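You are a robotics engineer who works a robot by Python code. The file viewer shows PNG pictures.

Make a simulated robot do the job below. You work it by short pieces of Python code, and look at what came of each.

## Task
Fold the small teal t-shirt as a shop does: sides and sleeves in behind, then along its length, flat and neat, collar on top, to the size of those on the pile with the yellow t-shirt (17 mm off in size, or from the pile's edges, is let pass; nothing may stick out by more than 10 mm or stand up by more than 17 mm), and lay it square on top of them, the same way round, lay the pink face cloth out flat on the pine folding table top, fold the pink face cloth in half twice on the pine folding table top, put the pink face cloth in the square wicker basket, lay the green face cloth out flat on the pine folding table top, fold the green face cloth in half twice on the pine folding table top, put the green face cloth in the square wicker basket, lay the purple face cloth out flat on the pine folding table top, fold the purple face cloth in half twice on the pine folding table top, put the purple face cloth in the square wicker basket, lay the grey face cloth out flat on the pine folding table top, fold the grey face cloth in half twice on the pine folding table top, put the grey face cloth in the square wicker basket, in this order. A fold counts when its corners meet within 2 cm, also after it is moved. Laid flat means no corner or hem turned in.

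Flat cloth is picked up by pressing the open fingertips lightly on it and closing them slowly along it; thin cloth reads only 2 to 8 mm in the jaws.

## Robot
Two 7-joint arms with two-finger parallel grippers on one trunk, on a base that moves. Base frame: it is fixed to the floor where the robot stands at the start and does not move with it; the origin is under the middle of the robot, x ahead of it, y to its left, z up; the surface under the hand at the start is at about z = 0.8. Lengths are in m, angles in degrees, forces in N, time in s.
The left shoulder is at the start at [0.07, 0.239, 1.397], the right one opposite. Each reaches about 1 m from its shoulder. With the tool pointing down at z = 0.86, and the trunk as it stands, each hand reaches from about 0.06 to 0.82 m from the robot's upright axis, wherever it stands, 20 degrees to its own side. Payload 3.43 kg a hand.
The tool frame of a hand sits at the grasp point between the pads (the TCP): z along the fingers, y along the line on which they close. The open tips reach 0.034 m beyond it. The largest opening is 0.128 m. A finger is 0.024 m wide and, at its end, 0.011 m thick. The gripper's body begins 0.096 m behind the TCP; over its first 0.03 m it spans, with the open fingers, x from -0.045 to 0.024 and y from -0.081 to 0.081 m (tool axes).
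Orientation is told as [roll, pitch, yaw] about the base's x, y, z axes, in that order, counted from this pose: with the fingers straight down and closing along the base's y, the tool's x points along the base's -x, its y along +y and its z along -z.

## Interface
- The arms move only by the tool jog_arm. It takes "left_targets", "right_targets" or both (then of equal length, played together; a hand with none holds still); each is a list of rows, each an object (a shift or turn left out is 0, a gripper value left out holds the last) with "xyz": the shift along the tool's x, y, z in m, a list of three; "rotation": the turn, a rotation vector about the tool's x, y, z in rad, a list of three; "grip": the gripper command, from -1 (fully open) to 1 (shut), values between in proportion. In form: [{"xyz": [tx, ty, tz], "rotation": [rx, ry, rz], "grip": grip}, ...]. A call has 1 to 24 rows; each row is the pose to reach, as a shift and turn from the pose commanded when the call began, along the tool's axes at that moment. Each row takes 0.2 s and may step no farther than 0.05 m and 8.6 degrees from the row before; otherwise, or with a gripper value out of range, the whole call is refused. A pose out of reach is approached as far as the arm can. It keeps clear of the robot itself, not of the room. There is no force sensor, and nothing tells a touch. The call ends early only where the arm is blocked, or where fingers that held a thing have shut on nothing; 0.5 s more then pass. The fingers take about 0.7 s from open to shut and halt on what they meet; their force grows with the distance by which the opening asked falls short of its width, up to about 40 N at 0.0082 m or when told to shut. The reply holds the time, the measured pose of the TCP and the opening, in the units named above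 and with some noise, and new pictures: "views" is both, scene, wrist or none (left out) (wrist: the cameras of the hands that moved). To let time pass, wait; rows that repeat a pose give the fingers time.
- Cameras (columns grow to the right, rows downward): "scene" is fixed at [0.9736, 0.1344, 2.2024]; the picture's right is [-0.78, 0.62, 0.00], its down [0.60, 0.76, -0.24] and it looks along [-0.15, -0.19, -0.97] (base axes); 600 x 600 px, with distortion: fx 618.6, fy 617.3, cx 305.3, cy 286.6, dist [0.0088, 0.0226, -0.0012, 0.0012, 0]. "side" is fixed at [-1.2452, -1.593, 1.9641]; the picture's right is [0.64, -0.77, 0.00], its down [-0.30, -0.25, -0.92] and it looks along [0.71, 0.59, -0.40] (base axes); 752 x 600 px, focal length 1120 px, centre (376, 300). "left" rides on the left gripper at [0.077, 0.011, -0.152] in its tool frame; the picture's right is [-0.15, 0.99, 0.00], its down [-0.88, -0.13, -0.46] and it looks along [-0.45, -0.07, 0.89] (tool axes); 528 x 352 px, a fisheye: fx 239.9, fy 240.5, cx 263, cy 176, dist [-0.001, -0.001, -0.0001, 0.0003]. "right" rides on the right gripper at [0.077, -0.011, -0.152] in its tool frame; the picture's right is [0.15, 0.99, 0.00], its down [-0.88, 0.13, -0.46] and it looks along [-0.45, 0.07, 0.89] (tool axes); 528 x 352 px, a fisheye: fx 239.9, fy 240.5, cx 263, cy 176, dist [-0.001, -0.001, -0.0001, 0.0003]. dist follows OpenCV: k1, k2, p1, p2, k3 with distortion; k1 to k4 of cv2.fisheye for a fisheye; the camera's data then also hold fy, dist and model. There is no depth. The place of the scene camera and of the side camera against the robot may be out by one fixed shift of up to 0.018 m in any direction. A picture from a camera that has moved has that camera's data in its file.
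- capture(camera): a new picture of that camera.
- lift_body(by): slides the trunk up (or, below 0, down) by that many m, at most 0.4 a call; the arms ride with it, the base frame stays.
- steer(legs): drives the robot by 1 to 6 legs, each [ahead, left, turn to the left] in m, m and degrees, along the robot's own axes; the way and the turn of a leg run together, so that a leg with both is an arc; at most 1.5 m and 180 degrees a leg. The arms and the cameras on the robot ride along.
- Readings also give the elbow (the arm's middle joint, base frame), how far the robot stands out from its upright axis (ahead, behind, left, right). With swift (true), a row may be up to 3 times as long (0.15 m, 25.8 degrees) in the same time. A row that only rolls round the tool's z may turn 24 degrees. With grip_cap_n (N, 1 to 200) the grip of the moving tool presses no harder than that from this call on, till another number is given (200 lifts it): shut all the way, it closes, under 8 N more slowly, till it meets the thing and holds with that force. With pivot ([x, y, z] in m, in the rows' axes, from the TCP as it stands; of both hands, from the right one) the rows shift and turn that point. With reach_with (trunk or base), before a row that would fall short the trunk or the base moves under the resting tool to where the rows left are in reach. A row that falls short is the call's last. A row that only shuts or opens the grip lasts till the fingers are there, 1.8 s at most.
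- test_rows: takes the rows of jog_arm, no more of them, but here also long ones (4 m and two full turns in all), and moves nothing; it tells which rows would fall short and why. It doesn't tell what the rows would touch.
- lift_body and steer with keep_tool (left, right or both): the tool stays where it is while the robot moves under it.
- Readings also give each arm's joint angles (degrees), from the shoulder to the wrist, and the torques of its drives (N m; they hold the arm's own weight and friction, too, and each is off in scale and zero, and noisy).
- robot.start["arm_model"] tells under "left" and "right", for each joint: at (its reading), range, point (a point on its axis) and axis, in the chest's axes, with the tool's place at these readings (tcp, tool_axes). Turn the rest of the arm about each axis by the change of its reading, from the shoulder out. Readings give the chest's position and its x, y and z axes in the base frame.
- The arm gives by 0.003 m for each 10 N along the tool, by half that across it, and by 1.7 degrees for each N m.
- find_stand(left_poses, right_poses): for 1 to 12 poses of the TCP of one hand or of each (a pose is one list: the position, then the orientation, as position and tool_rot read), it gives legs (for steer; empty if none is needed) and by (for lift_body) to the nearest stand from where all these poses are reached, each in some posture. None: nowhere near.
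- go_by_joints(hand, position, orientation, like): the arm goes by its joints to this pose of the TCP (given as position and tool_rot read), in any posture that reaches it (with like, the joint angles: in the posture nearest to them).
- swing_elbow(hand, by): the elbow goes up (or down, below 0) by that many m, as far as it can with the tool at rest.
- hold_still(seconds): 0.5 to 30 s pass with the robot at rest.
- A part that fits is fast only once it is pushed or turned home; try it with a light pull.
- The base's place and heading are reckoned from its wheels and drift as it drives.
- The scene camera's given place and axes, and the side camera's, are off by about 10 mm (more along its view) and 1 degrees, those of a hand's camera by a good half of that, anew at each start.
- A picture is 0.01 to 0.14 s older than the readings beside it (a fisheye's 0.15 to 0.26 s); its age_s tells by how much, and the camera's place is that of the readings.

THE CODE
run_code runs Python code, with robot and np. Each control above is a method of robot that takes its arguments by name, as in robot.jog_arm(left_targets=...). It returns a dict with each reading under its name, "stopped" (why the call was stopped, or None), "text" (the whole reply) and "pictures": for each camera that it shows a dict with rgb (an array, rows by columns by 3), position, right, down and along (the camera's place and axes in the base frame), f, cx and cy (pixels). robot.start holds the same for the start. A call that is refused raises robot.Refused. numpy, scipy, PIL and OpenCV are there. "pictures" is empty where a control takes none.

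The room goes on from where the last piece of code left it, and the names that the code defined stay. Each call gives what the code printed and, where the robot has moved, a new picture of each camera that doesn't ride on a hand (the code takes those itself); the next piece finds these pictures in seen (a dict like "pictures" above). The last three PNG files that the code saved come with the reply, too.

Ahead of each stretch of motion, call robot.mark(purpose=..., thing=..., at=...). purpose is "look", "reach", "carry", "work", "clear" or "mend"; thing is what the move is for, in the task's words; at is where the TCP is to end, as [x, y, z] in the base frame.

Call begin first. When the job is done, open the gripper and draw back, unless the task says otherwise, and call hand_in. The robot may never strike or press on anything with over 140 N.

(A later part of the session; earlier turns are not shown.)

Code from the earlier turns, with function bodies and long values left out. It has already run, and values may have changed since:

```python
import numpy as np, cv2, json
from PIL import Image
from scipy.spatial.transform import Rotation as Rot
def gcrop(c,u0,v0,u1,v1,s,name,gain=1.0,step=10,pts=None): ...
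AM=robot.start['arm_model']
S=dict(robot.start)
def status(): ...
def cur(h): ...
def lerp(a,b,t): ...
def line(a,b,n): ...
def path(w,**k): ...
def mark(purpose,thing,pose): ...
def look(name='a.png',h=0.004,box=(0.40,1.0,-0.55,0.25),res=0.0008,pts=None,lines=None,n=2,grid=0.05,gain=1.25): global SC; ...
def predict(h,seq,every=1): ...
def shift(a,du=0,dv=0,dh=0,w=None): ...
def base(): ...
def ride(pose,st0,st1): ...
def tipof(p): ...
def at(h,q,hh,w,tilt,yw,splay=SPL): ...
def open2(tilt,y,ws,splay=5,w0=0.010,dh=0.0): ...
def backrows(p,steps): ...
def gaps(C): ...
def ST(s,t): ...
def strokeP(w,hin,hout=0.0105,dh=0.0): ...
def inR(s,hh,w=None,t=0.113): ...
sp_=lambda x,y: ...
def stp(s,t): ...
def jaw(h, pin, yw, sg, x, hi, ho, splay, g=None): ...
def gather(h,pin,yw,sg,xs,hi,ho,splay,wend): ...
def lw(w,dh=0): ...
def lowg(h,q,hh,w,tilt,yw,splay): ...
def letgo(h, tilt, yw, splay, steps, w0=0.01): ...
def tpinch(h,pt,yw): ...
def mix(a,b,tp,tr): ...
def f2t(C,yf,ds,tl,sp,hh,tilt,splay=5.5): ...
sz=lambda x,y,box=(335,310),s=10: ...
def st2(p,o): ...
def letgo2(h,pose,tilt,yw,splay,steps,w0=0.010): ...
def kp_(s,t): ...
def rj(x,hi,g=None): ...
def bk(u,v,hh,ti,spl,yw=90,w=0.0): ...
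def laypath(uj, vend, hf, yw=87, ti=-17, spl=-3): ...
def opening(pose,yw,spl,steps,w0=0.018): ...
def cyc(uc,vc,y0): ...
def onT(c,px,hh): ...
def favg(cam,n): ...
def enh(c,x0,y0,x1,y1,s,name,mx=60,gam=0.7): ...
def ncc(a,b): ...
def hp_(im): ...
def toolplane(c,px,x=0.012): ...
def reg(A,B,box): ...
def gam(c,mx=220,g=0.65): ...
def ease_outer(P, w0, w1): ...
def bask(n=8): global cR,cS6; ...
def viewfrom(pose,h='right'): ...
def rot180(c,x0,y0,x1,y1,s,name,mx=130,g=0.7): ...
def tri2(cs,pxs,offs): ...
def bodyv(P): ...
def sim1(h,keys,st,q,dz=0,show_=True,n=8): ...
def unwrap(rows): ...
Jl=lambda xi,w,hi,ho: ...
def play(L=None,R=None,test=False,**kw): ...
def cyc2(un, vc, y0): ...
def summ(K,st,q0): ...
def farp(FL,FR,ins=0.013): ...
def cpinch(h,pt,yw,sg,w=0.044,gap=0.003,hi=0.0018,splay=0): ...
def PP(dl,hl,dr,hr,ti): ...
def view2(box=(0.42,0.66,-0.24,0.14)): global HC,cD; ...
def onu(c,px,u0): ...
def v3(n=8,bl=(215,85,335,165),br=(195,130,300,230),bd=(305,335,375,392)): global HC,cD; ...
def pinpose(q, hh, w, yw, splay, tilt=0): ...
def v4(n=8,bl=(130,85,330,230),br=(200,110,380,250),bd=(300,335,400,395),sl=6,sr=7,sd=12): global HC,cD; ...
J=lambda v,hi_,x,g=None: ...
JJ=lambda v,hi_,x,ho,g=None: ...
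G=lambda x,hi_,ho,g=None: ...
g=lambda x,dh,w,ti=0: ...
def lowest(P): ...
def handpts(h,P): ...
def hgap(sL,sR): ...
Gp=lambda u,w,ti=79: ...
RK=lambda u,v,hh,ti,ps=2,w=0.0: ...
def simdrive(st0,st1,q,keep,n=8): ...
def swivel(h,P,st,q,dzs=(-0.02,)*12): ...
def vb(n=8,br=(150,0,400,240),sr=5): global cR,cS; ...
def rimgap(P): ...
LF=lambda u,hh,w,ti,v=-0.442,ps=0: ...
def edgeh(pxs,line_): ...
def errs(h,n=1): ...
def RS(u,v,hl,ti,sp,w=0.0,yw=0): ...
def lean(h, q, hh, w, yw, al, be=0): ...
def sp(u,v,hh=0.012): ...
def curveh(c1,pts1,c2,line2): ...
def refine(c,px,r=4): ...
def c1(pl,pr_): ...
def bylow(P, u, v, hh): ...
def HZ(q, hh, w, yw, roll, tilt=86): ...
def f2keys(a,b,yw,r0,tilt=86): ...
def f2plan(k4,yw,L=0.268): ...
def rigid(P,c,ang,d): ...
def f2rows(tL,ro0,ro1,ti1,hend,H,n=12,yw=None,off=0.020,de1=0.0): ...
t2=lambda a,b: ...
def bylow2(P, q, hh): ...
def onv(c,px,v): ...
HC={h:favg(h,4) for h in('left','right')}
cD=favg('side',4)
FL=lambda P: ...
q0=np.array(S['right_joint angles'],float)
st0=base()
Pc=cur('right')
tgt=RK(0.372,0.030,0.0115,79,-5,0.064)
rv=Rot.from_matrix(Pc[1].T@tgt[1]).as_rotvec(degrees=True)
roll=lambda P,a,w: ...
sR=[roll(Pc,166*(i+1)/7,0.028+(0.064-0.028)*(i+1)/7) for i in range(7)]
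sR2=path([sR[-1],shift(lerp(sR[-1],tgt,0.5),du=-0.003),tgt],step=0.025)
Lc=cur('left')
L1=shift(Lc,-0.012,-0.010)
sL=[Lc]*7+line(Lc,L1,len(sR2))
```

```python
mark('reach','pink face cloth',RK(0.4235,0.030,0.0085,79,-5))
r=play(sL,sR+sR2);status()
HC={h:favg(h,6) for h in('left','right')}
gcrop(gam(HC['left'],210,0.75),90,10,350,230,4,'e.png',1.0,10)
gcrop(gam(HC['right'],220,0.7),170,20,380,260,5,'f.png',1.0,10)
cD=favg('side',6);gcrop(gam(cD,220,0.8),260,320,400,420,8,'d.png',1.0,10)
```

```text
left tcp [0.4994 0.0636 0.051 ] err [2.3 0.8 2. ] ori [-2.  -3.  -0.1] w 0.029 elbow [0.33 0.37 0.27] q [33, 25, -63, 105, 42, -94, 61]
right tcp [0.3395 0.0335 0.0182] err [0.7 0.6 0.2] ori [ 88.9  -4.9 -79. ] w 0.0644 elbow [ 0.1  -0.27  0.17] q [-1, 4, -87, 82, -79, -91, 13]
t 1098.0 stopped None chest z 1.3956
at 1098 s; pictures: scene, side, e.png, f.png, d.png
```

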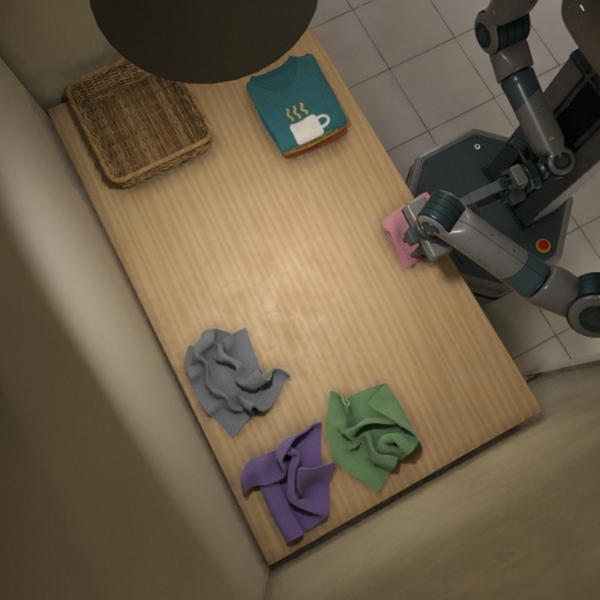

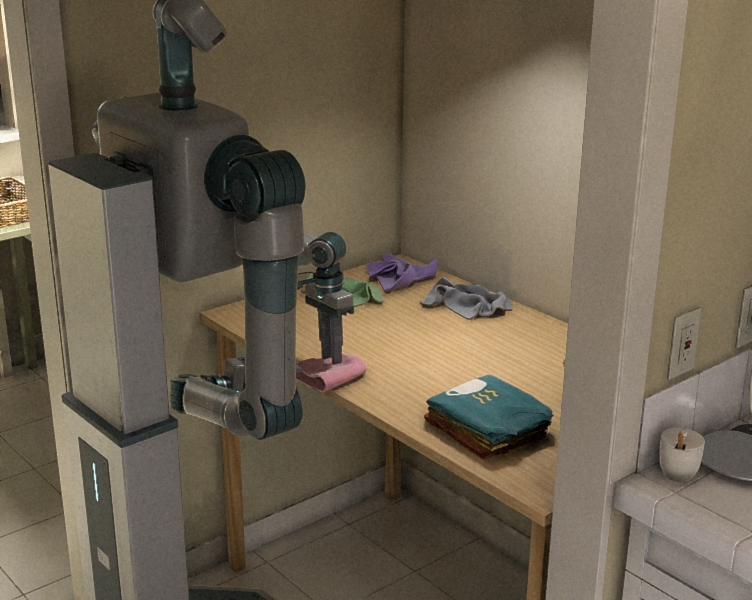

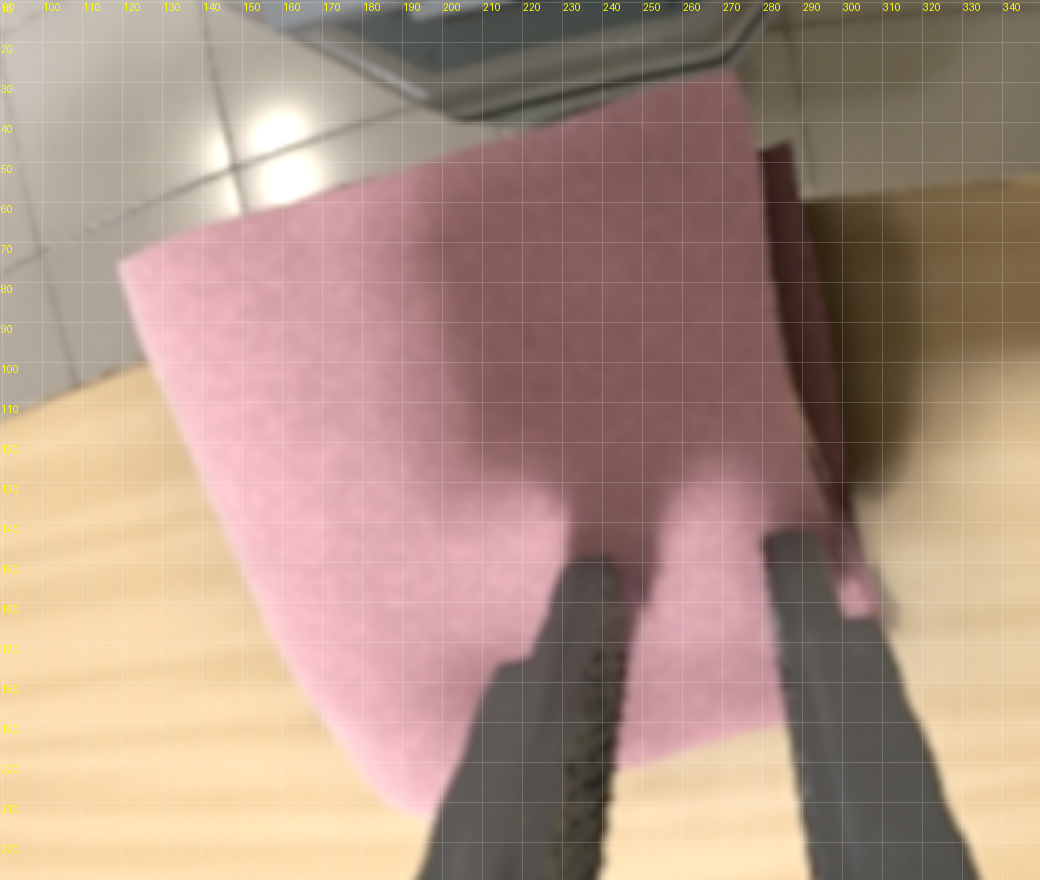

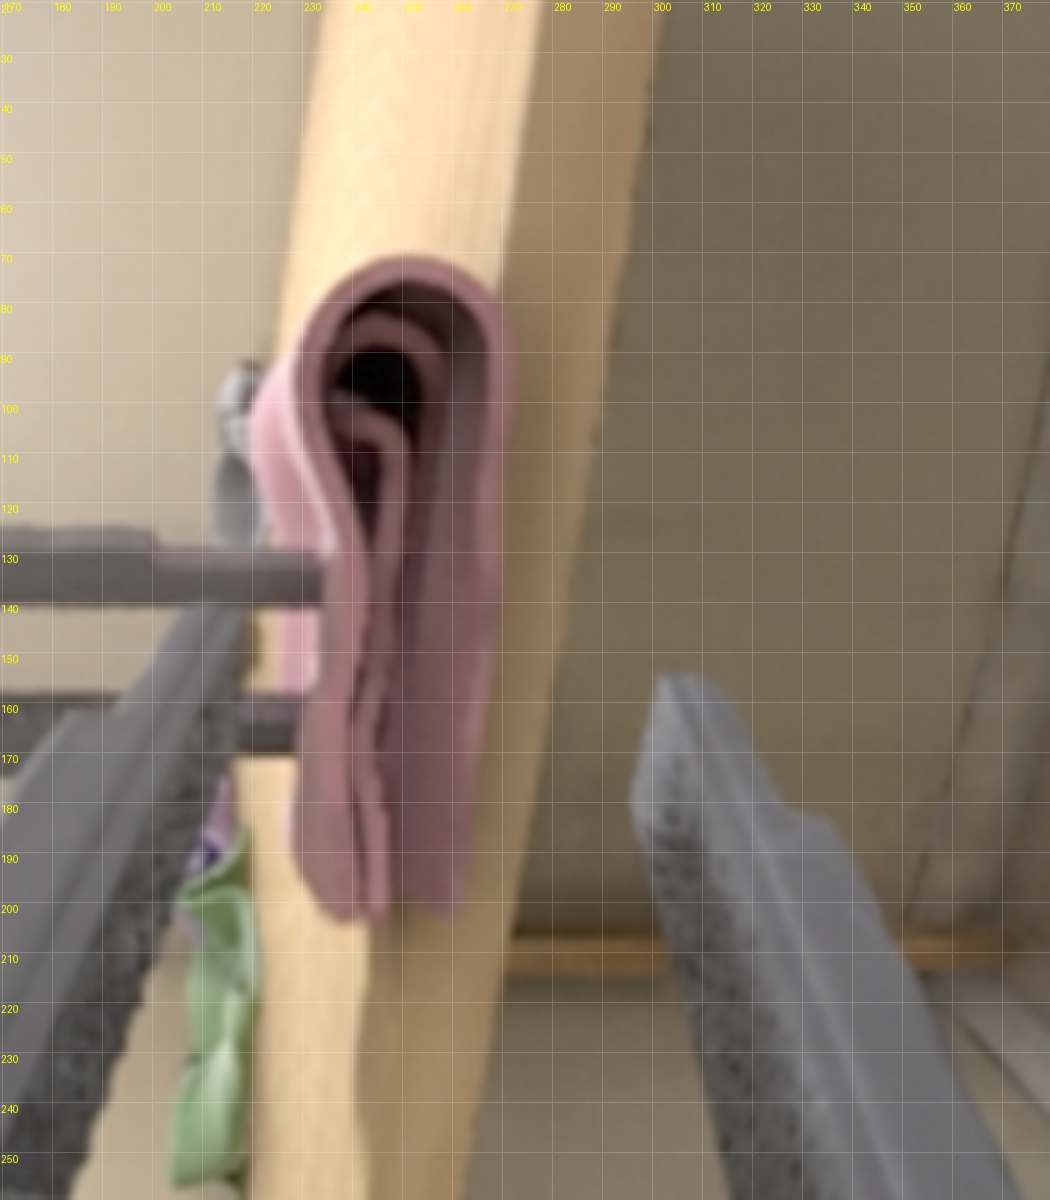

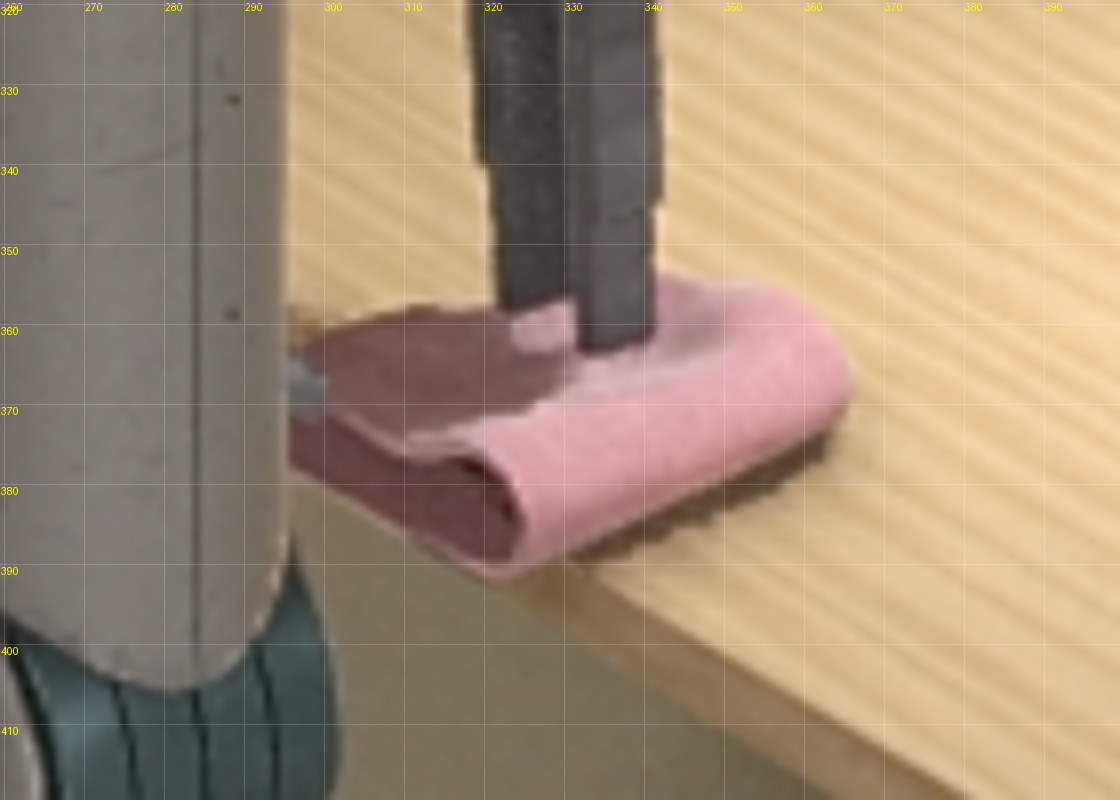

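```python
vj=0.028
G=RK(0.4232,vj,0.0092,79,-5,0.060)
sR=path([cur('right'),shift(G,dh=0.002)],step=0.016)+[shift(G,dh=0.0012,w=0.045),shift(G,dh=0.0006,w=0.032),shift(G,w=0.022),shift(G,dh=-0.0005,w=0.0),shift(G,dh=-0.0005,w=0.0)]
r=play(None,sR,grip_cap_n=20);status()
HC={h:favg(h,6) for h in('left','right')}
gcrop(gam(HC['left'],210,0.75),90,10,350,230,4,'e.png',1.0,10)
gcrop(gam(HC['right'],220,0.7),170,40,380,280,5,'f.png',1.0,10)
cD=favg('side',6);gcrop(gam(cD,220,0.8),260,320,400,420,8,'d.png',1.0,10)
```

```text
left tcp [0.4986 0.063  0.051 ] err [1.5 0.3 2. ] ori [-2.1 -3.1  0. ] w 0.029 elbow [0.33 0.37 0.27] q [33, 25, -64, 105, 42, -94, 61]
right tcp [0.3911 0.0316 0.0158] err [1.1 0.7 0.6] ori [ 88.9  -5.1 -79.1] w 0.0099 elbow [ 0.12 -0.27  0.17] q [2, 4, -84, 81, -77, -87, 13]
t 1102.5 stopped None chest z 1.3956
at 1103 s; pictures: scene, side, e.png, f.png, d.png
```

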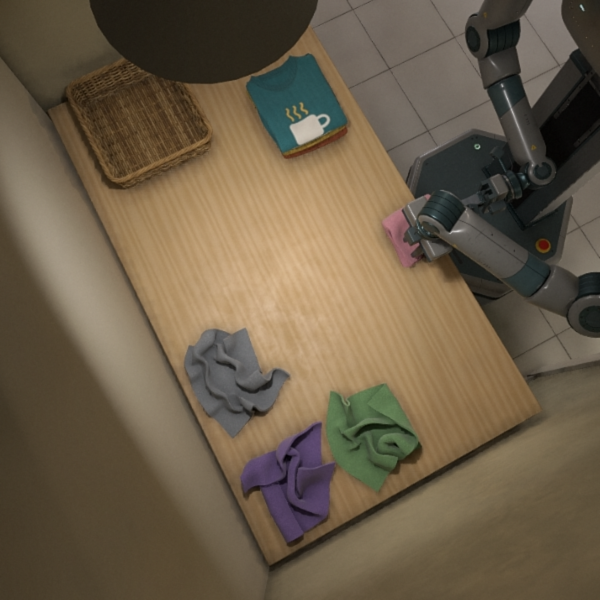

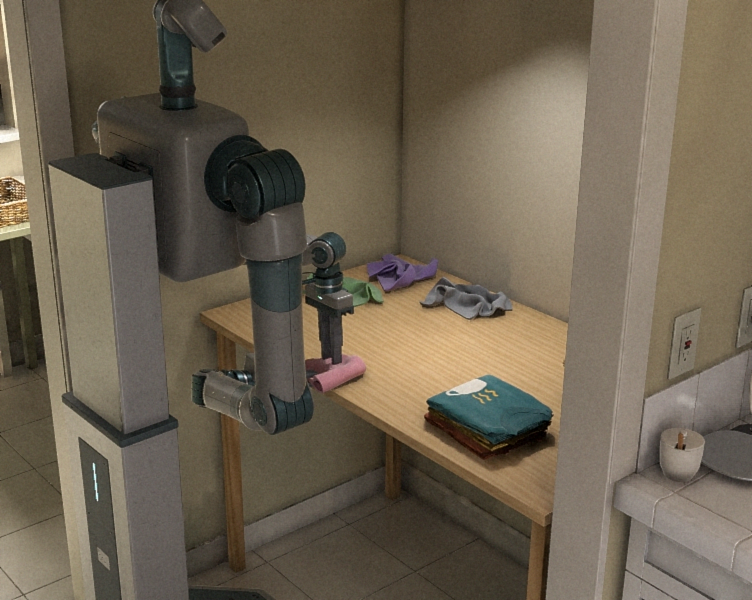

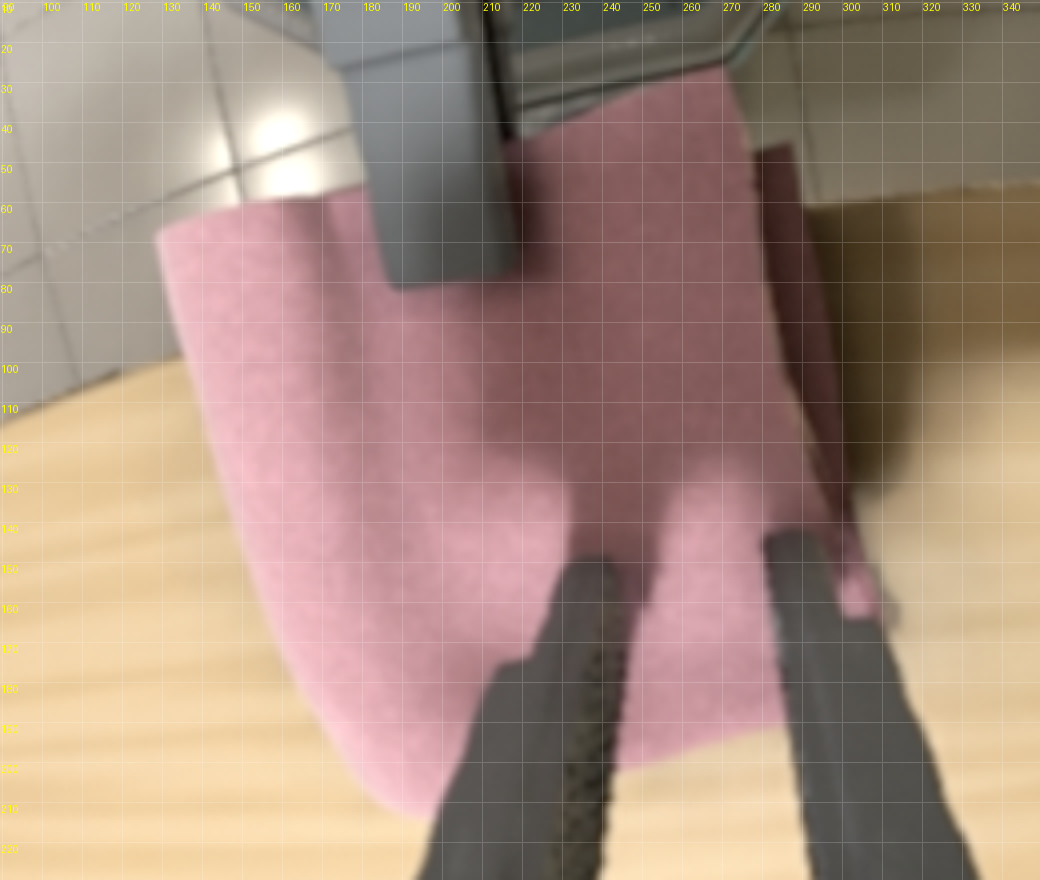

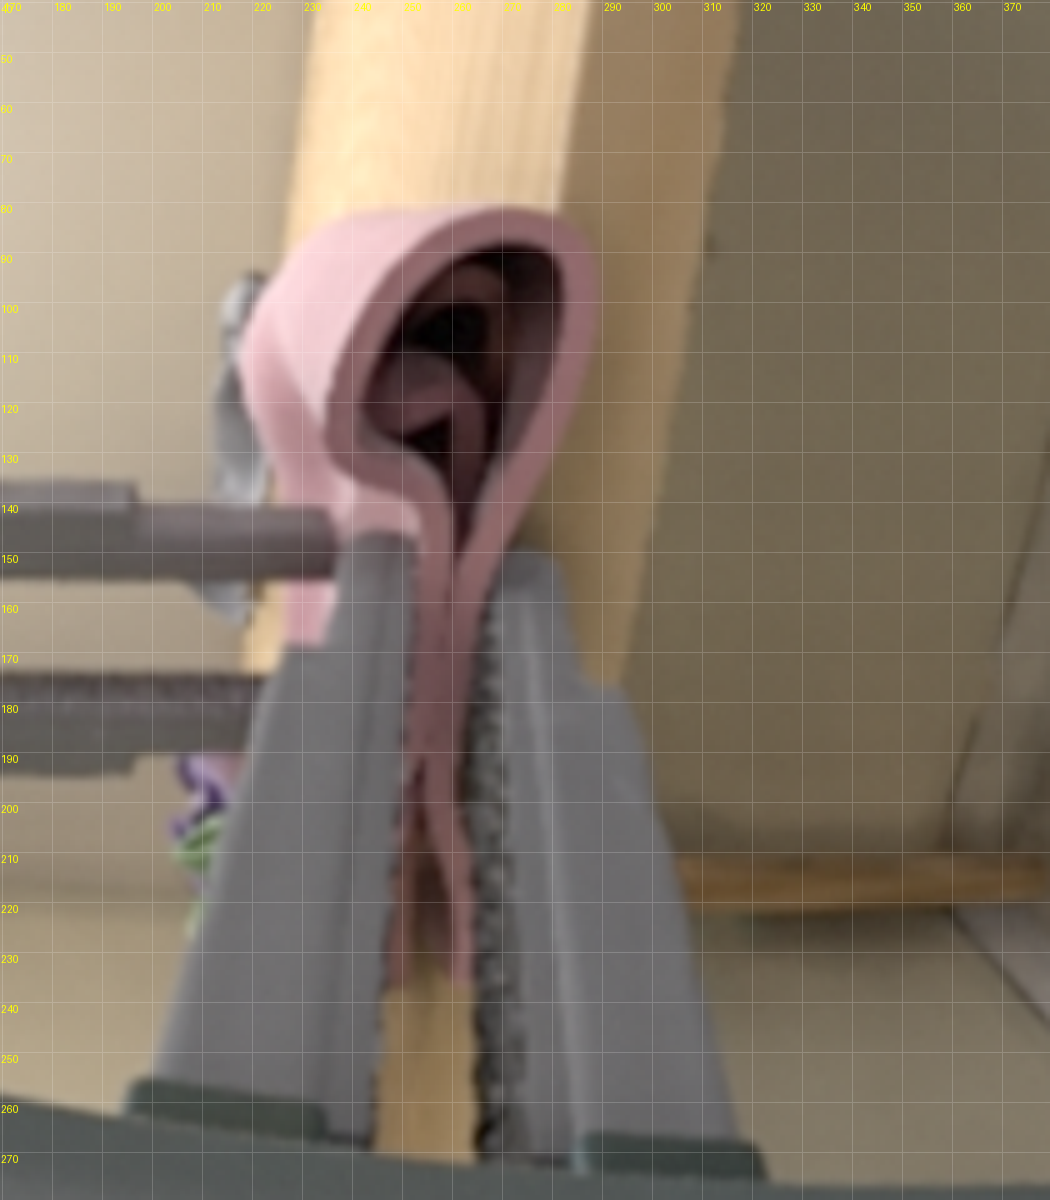

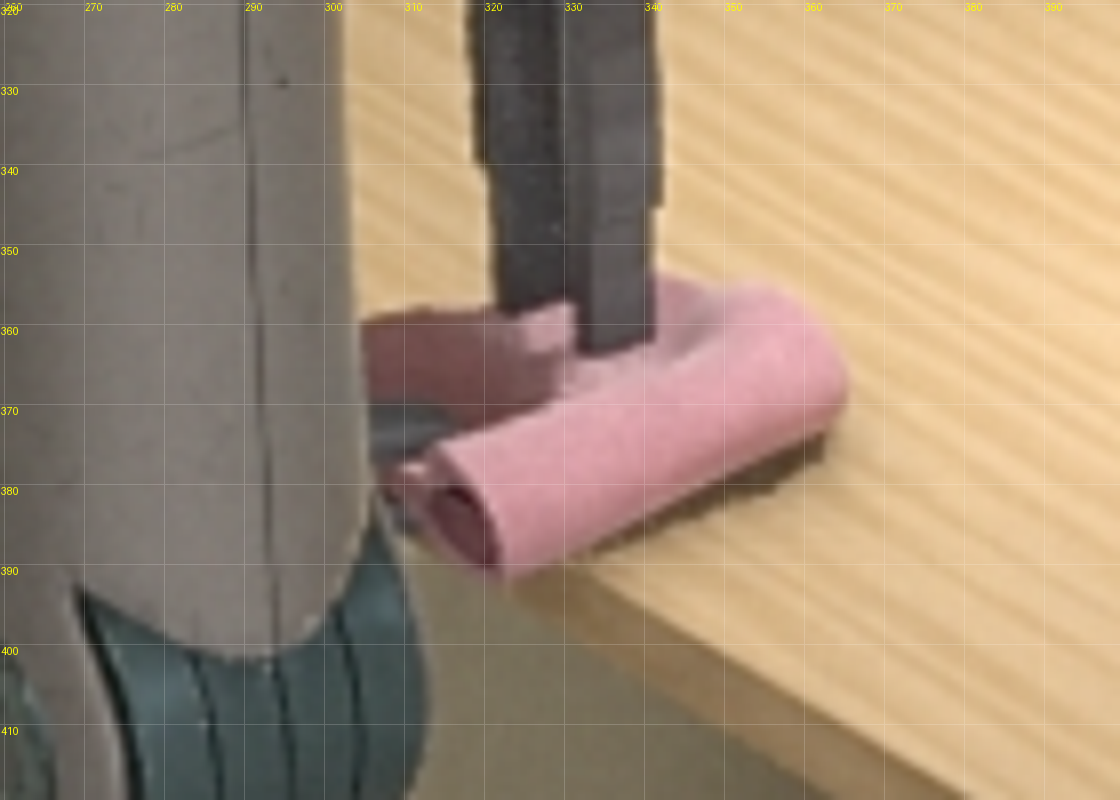

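```python
Lc=cur('left')
wL=[Lc,shift(Lc,dh=0.03),at('left',(0.49,0.125),0.10,0.035,0,60,3),at('left',(0.49,0.17),0.17,0.044,10,20,8)]
sL=path(wL,step=0.03,ang=7)
Rc=cur('right')
wR=[Rc,RK(0.428,vj,0.033,69,-5),RK(0.45,vj-0.006,0.075,50,-5),RK(0.495,vj-0.035,0.135,29,-4),RK(0.56,-0.08,0.185,17,-1)]
sR=[Rc]*3+path(wR,step=0.022,ang=5.5)
print(len(sL),len(sR),hgap(sL,sR));predict('left',sL);predict('right',sR)
play(sL,sR,test=True)
```

```text
12 19 [0.058 0.062 0.071 0.078 0.083 0.089 0.07  0.058 0.044 0.029 0.051 0.064
 0.068 0.083 0.094 0.106 0.121 0.139 0.149]
left elbow v range 0.37 0.51 h min 0.27 end [0.33 0.51 0.4 ] q [48, 48, -70, 132, 51, -92, 5] res 0.0002
right elbow v range -0.28 -0.09 h min 0.17 end [ 0.21 -0.09  0.22] q [12, -23, -13, 119, -27, -115, -89] res 0.0119
test 19 rows: every row is in reach
at 1103 s; pictures: scene, side
```

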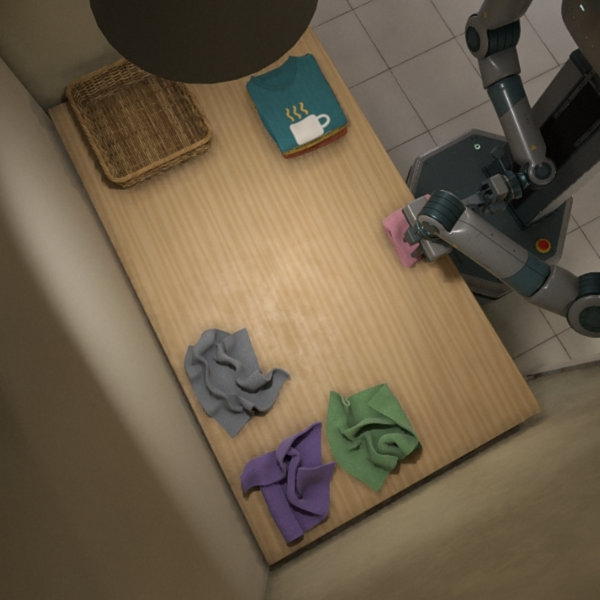

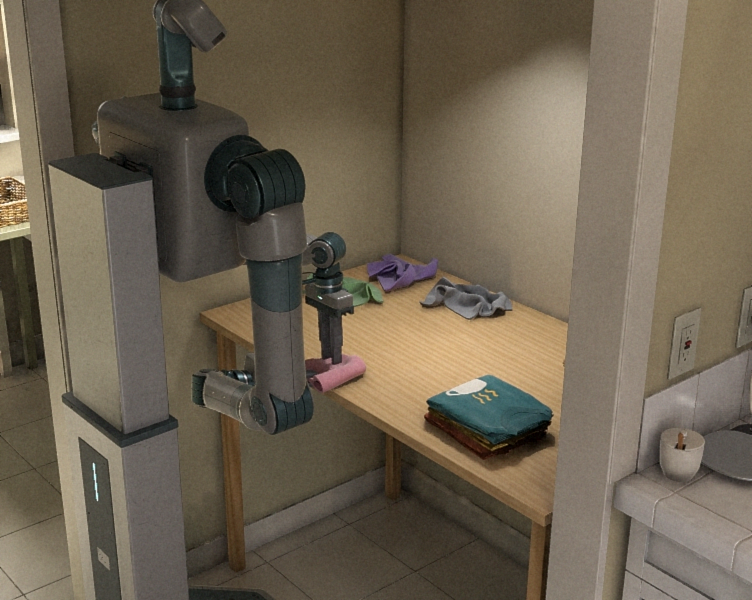

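```python
for eL in [(0.56,0.19,0.12,15,25,0),(0.60,0.20,0.12,20,25,0),(0.55,0.20,0.10,20,30,-5),(0.62,0.20,0.10,15,25,0)]:
    wL=[Lc,shift(Lc,dh=0.03),at('left',(0.51,0.125),0.085,0.035,3,62,2),at('left',eL[:2],eL[2],0.044,*eL[3:])]
    sL=path(wL,step=0.035,ang=7.5);print(eL,len(sL));predict('left',sL)
for k in [((0.455,-0.015,0.075,52),(0.515,-0.07,0.13,32),(0.61,-0.20,0.19,20)),((0.455,-0.015,0.075,54),(0.52,-0.08,0.135,36),(0.62,-0.20,0.20,25)),((0.455,0.01,0.075,54),(0.52,-0.05,0.135,36),(0.62,-0.16,0.19,25))]:
    wR=[Rc,RK(0.428,vj,0.033,69,-5)]+[RK(*x,-3) for x in k]
    sR=[Rc]*3+path(wR,step=0.024,ang=5.5);print(k,len(sR));E=predict('right',sR);print(hgap(sL,sR).min())
```

```text
(0.56, 0.19, 0.12, 15, 25, 0) 11
left elbow v range 0.37 0.47 h min 0.27 end [0.36 0.47 0.39] q [51, 41, -76, 117, 44, -93, 6] res 0.0002
(0.6, 0.2, 0.12, 20, 25, 0) 11
left elbow v range 0.37 0.47 h min 0.27 end [0.37 0.47 0.39] q [53, 40, -78, 113, 40, -91, 4] res 0.0
(0.55, 0.2, 0.1, 20, 30, -5) 10
left elbow v range 0.37 0.45 h min 0.27 end [0.37 0.45 0.37] q [50, 38, -80, 116, 37, -100, 14] res 0.0
(0.62, 0.2, 0.1, 15, 25, 0) 11
left elbow v range 0.37 0.46 h min 0.27 end [0.38 0.46 0.39] q [53, 38, -76, 105, 45, -87, -2] res 0.0
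((0.455, -0.015, 0.075, 52), (0.515, -0.07, 0.13, 32), (0.61, -0.2, 0.19, 20)) 21
right elbow v range -0.4 -0.27 h min 0.17 end [ 0.32 -0.4   0.26] q [29, 21, -32, 119, 24, -115, -45] res 0.0
0.058
((0.455, -0.015, 0.075, 54), (0.52, -0.08, 0.135, 36), (0.62, -0.2, 0.2, 25)) 21
right elbow v range -0.4 -0.27 h min 0.17 end [ 0.32 -0.4   0.25] q [28, 20, -31, 121, 19, -113, -47] res 0.0
0.058
((0.455, 0.01, 0.075, 54), (0.52, -0.05, 0.135, 36), (0.62, -0.16, 0.19, 25)) 21
right elbow v range -0.35 -0.27 h min 0.17 end [ 0.32 -0.35  0.24] q [27, 14, -33, 119, 13, -113, -49] res 0.0
0.058
at 1103 s; pictures: none, as the robot has not moved
```

```python
wL=[Lc,shift(Lc,dh=0.03),at('left',(0.51,0.125),0.08,0.035,3,62,1),at('left',(0.57,0.185),0.10,0.044,20,28,-3)]
sL=path(wL,step=0.035,ang=7.5);predict('left',sL)
wR=[Rc,RK(0.428,vj,0.033,69,-5),RK(0.455,-0.005,0.077,52,-4),RK(0.515,-0.06,0.135,32,-3),RK(0.615,-0.18,0.205,21,-1)]
sR=[Rc]*3+path(wR,step=0.024,ang=5.5);predict('right',sR);print(hgap(sL,sR).min())
mark('carry','pink face cloth',RK(0.90,-0.48,0.033,31))
r=play(sL,sR,grip_cap_n=25);status()
HC={h:favg(h,6) for h in('left','right')}
Image.fromarray(np.vstack([gam(HC[h],230,0.8)['rgb'] for h in('left','right')])).resize((528*2,704*2),Image.BICUBIC).save('h.png')
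cD=favg('side',6);gcrop(gam(cD,220,0.8),330,200,500,420,5,'d.png',1.0,10)
```

```text
left elbow v range 0.37 0.45 h min 0.27 end [0.38 0.45 0.37] q [51, 37, -80, 114, 37, -96, 12] res 0.0
right elbow v range -0.4 -0.27 h min 0.17 end [ 0.34 -0.4   0.27] q [32, 20, -36, 119, 25, -115, -43] res 0.0
0.058
left tcp [0.5608 0.1782 0.1318] err [ 0.2  0.2 -0.1] ori [-63.3  11.8 -16.4] w 0.0441 elbow [0.38 0.45 0.38] q [51, 37, -80, 115, 37, -97, 12]
right tcp [ 0.6031 -0.1789  0.2364] err [ 0.3  0.9 -0.3] ori [ 89.1  -0.6 -21.2] w 0.009 elbow [ 0.34 -0.4   0.27] q [32, 21, -36, 121, 25, -115, -42]
t 1107.9 stopped None chest z 1.3959
at 1108 s; pictures: scene, side, h.png, d.png
```

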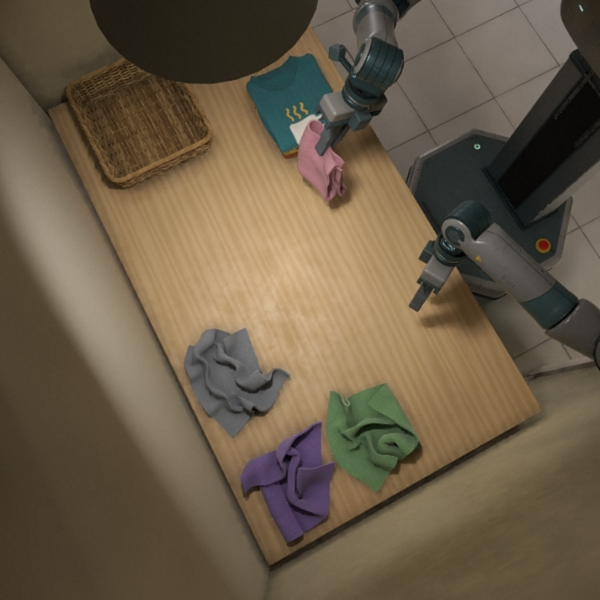

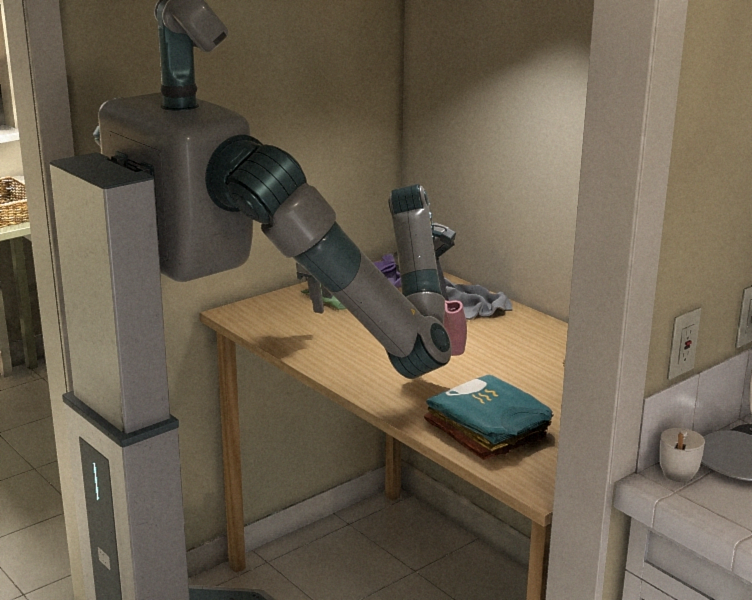

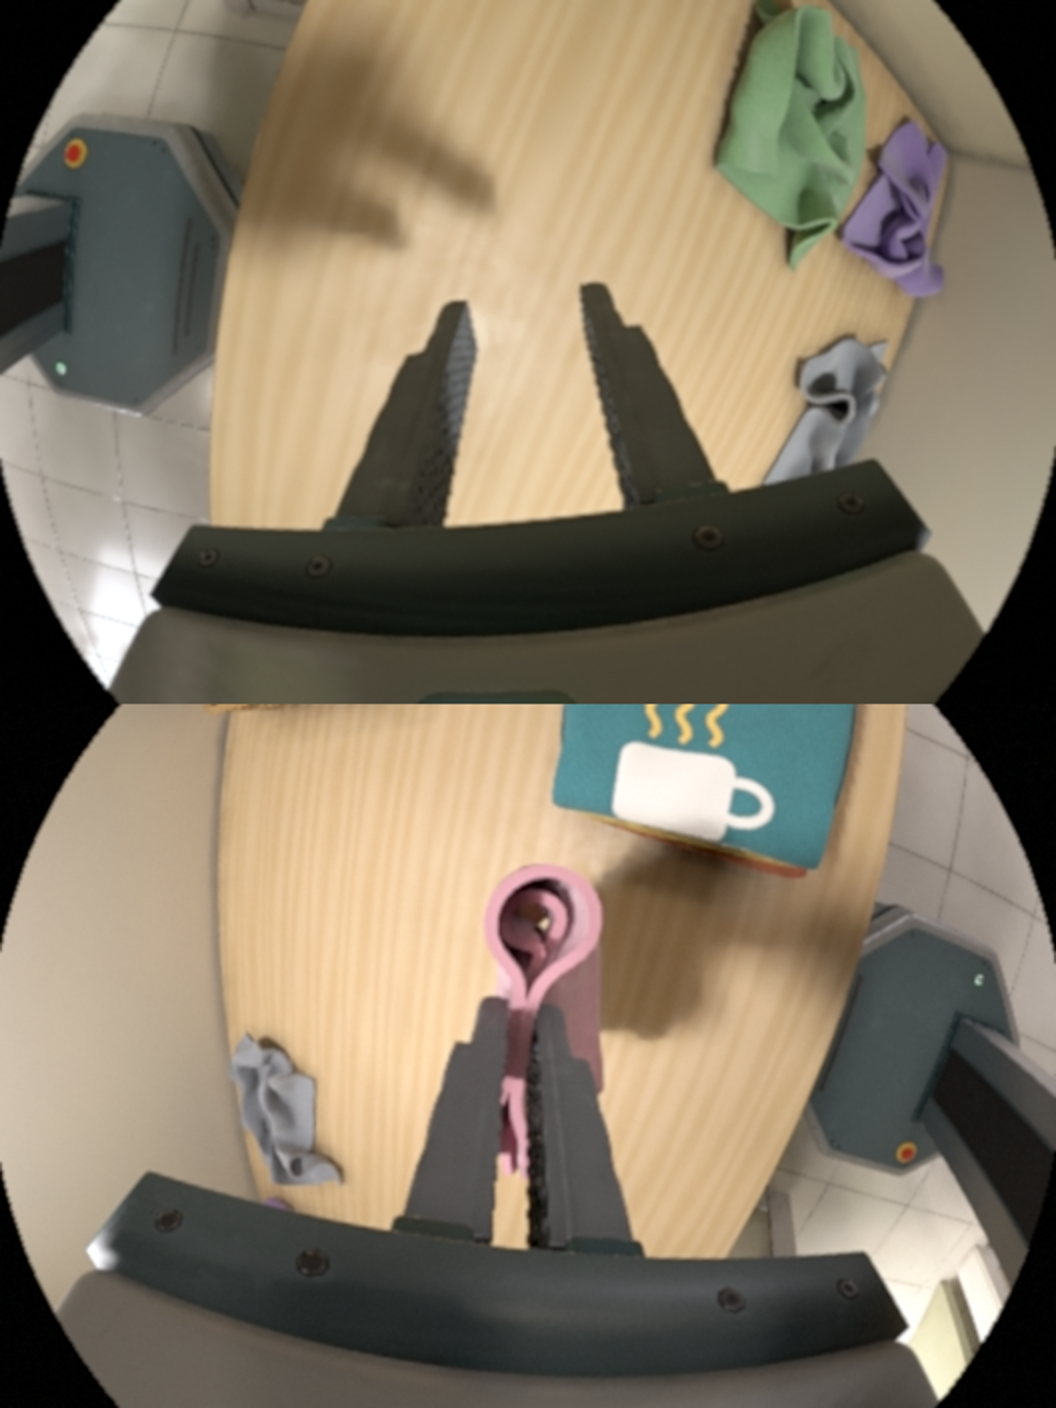

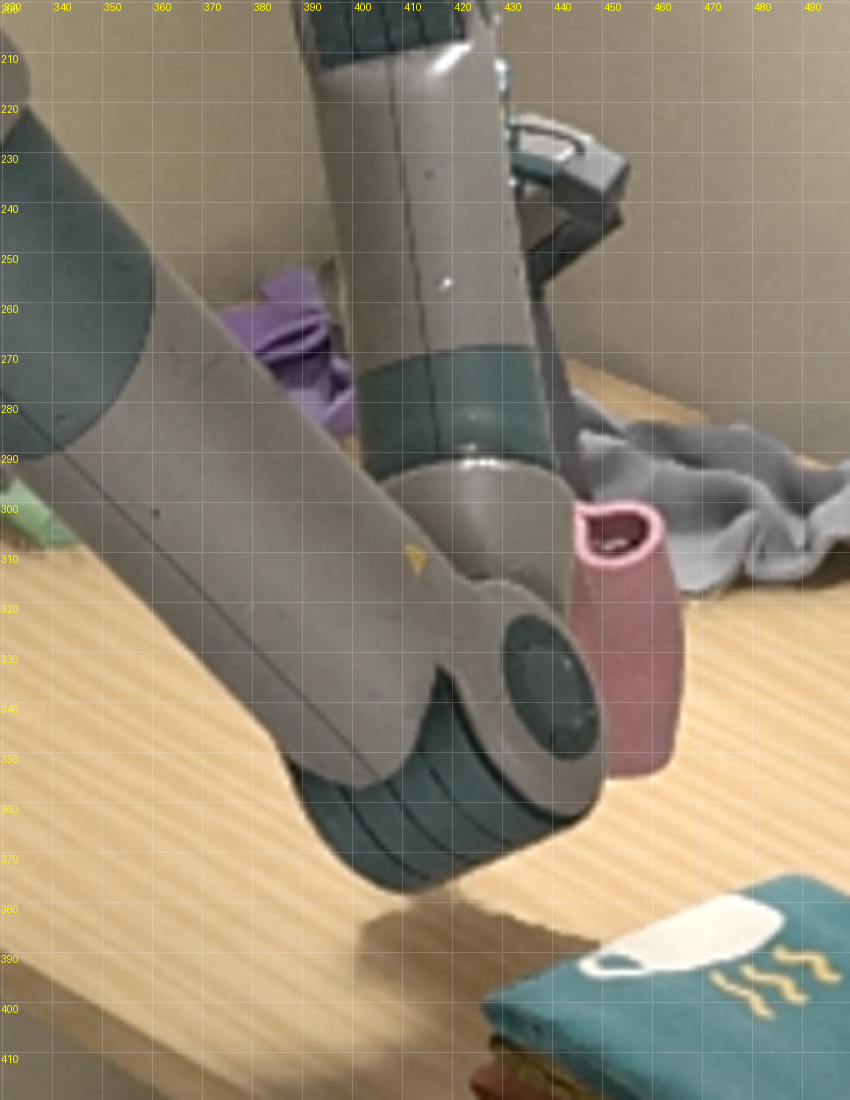

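```python
cS=favg('scene',10);gcrop(gam(cS,190,0.75),275,100,375,220,9,'s.png',1.0,10)
gcrop(gam(HC['right'],220,0.75),210,60,330,260,6,'f.png',1.0,10)
print(robot.start['text'][:0]);print({k:S[k] for k in S if 'stands' in k or 'out' in k})
```

```text
{'stands out': [0.6, 0.3, 0.55, 0.45], "left joints allow a turn about the tool's z of": [220.0, -230.0], "right joints allow a turn about the tool's z of": [210.0, -200.0], 'left hand out of reach, approached as far as the arm can': 'row 8 (row 8: the arm is stretched; short by 0.009 m and 1.0 degrees)'}
at 1108 s; pictures: s.png, f.png
```

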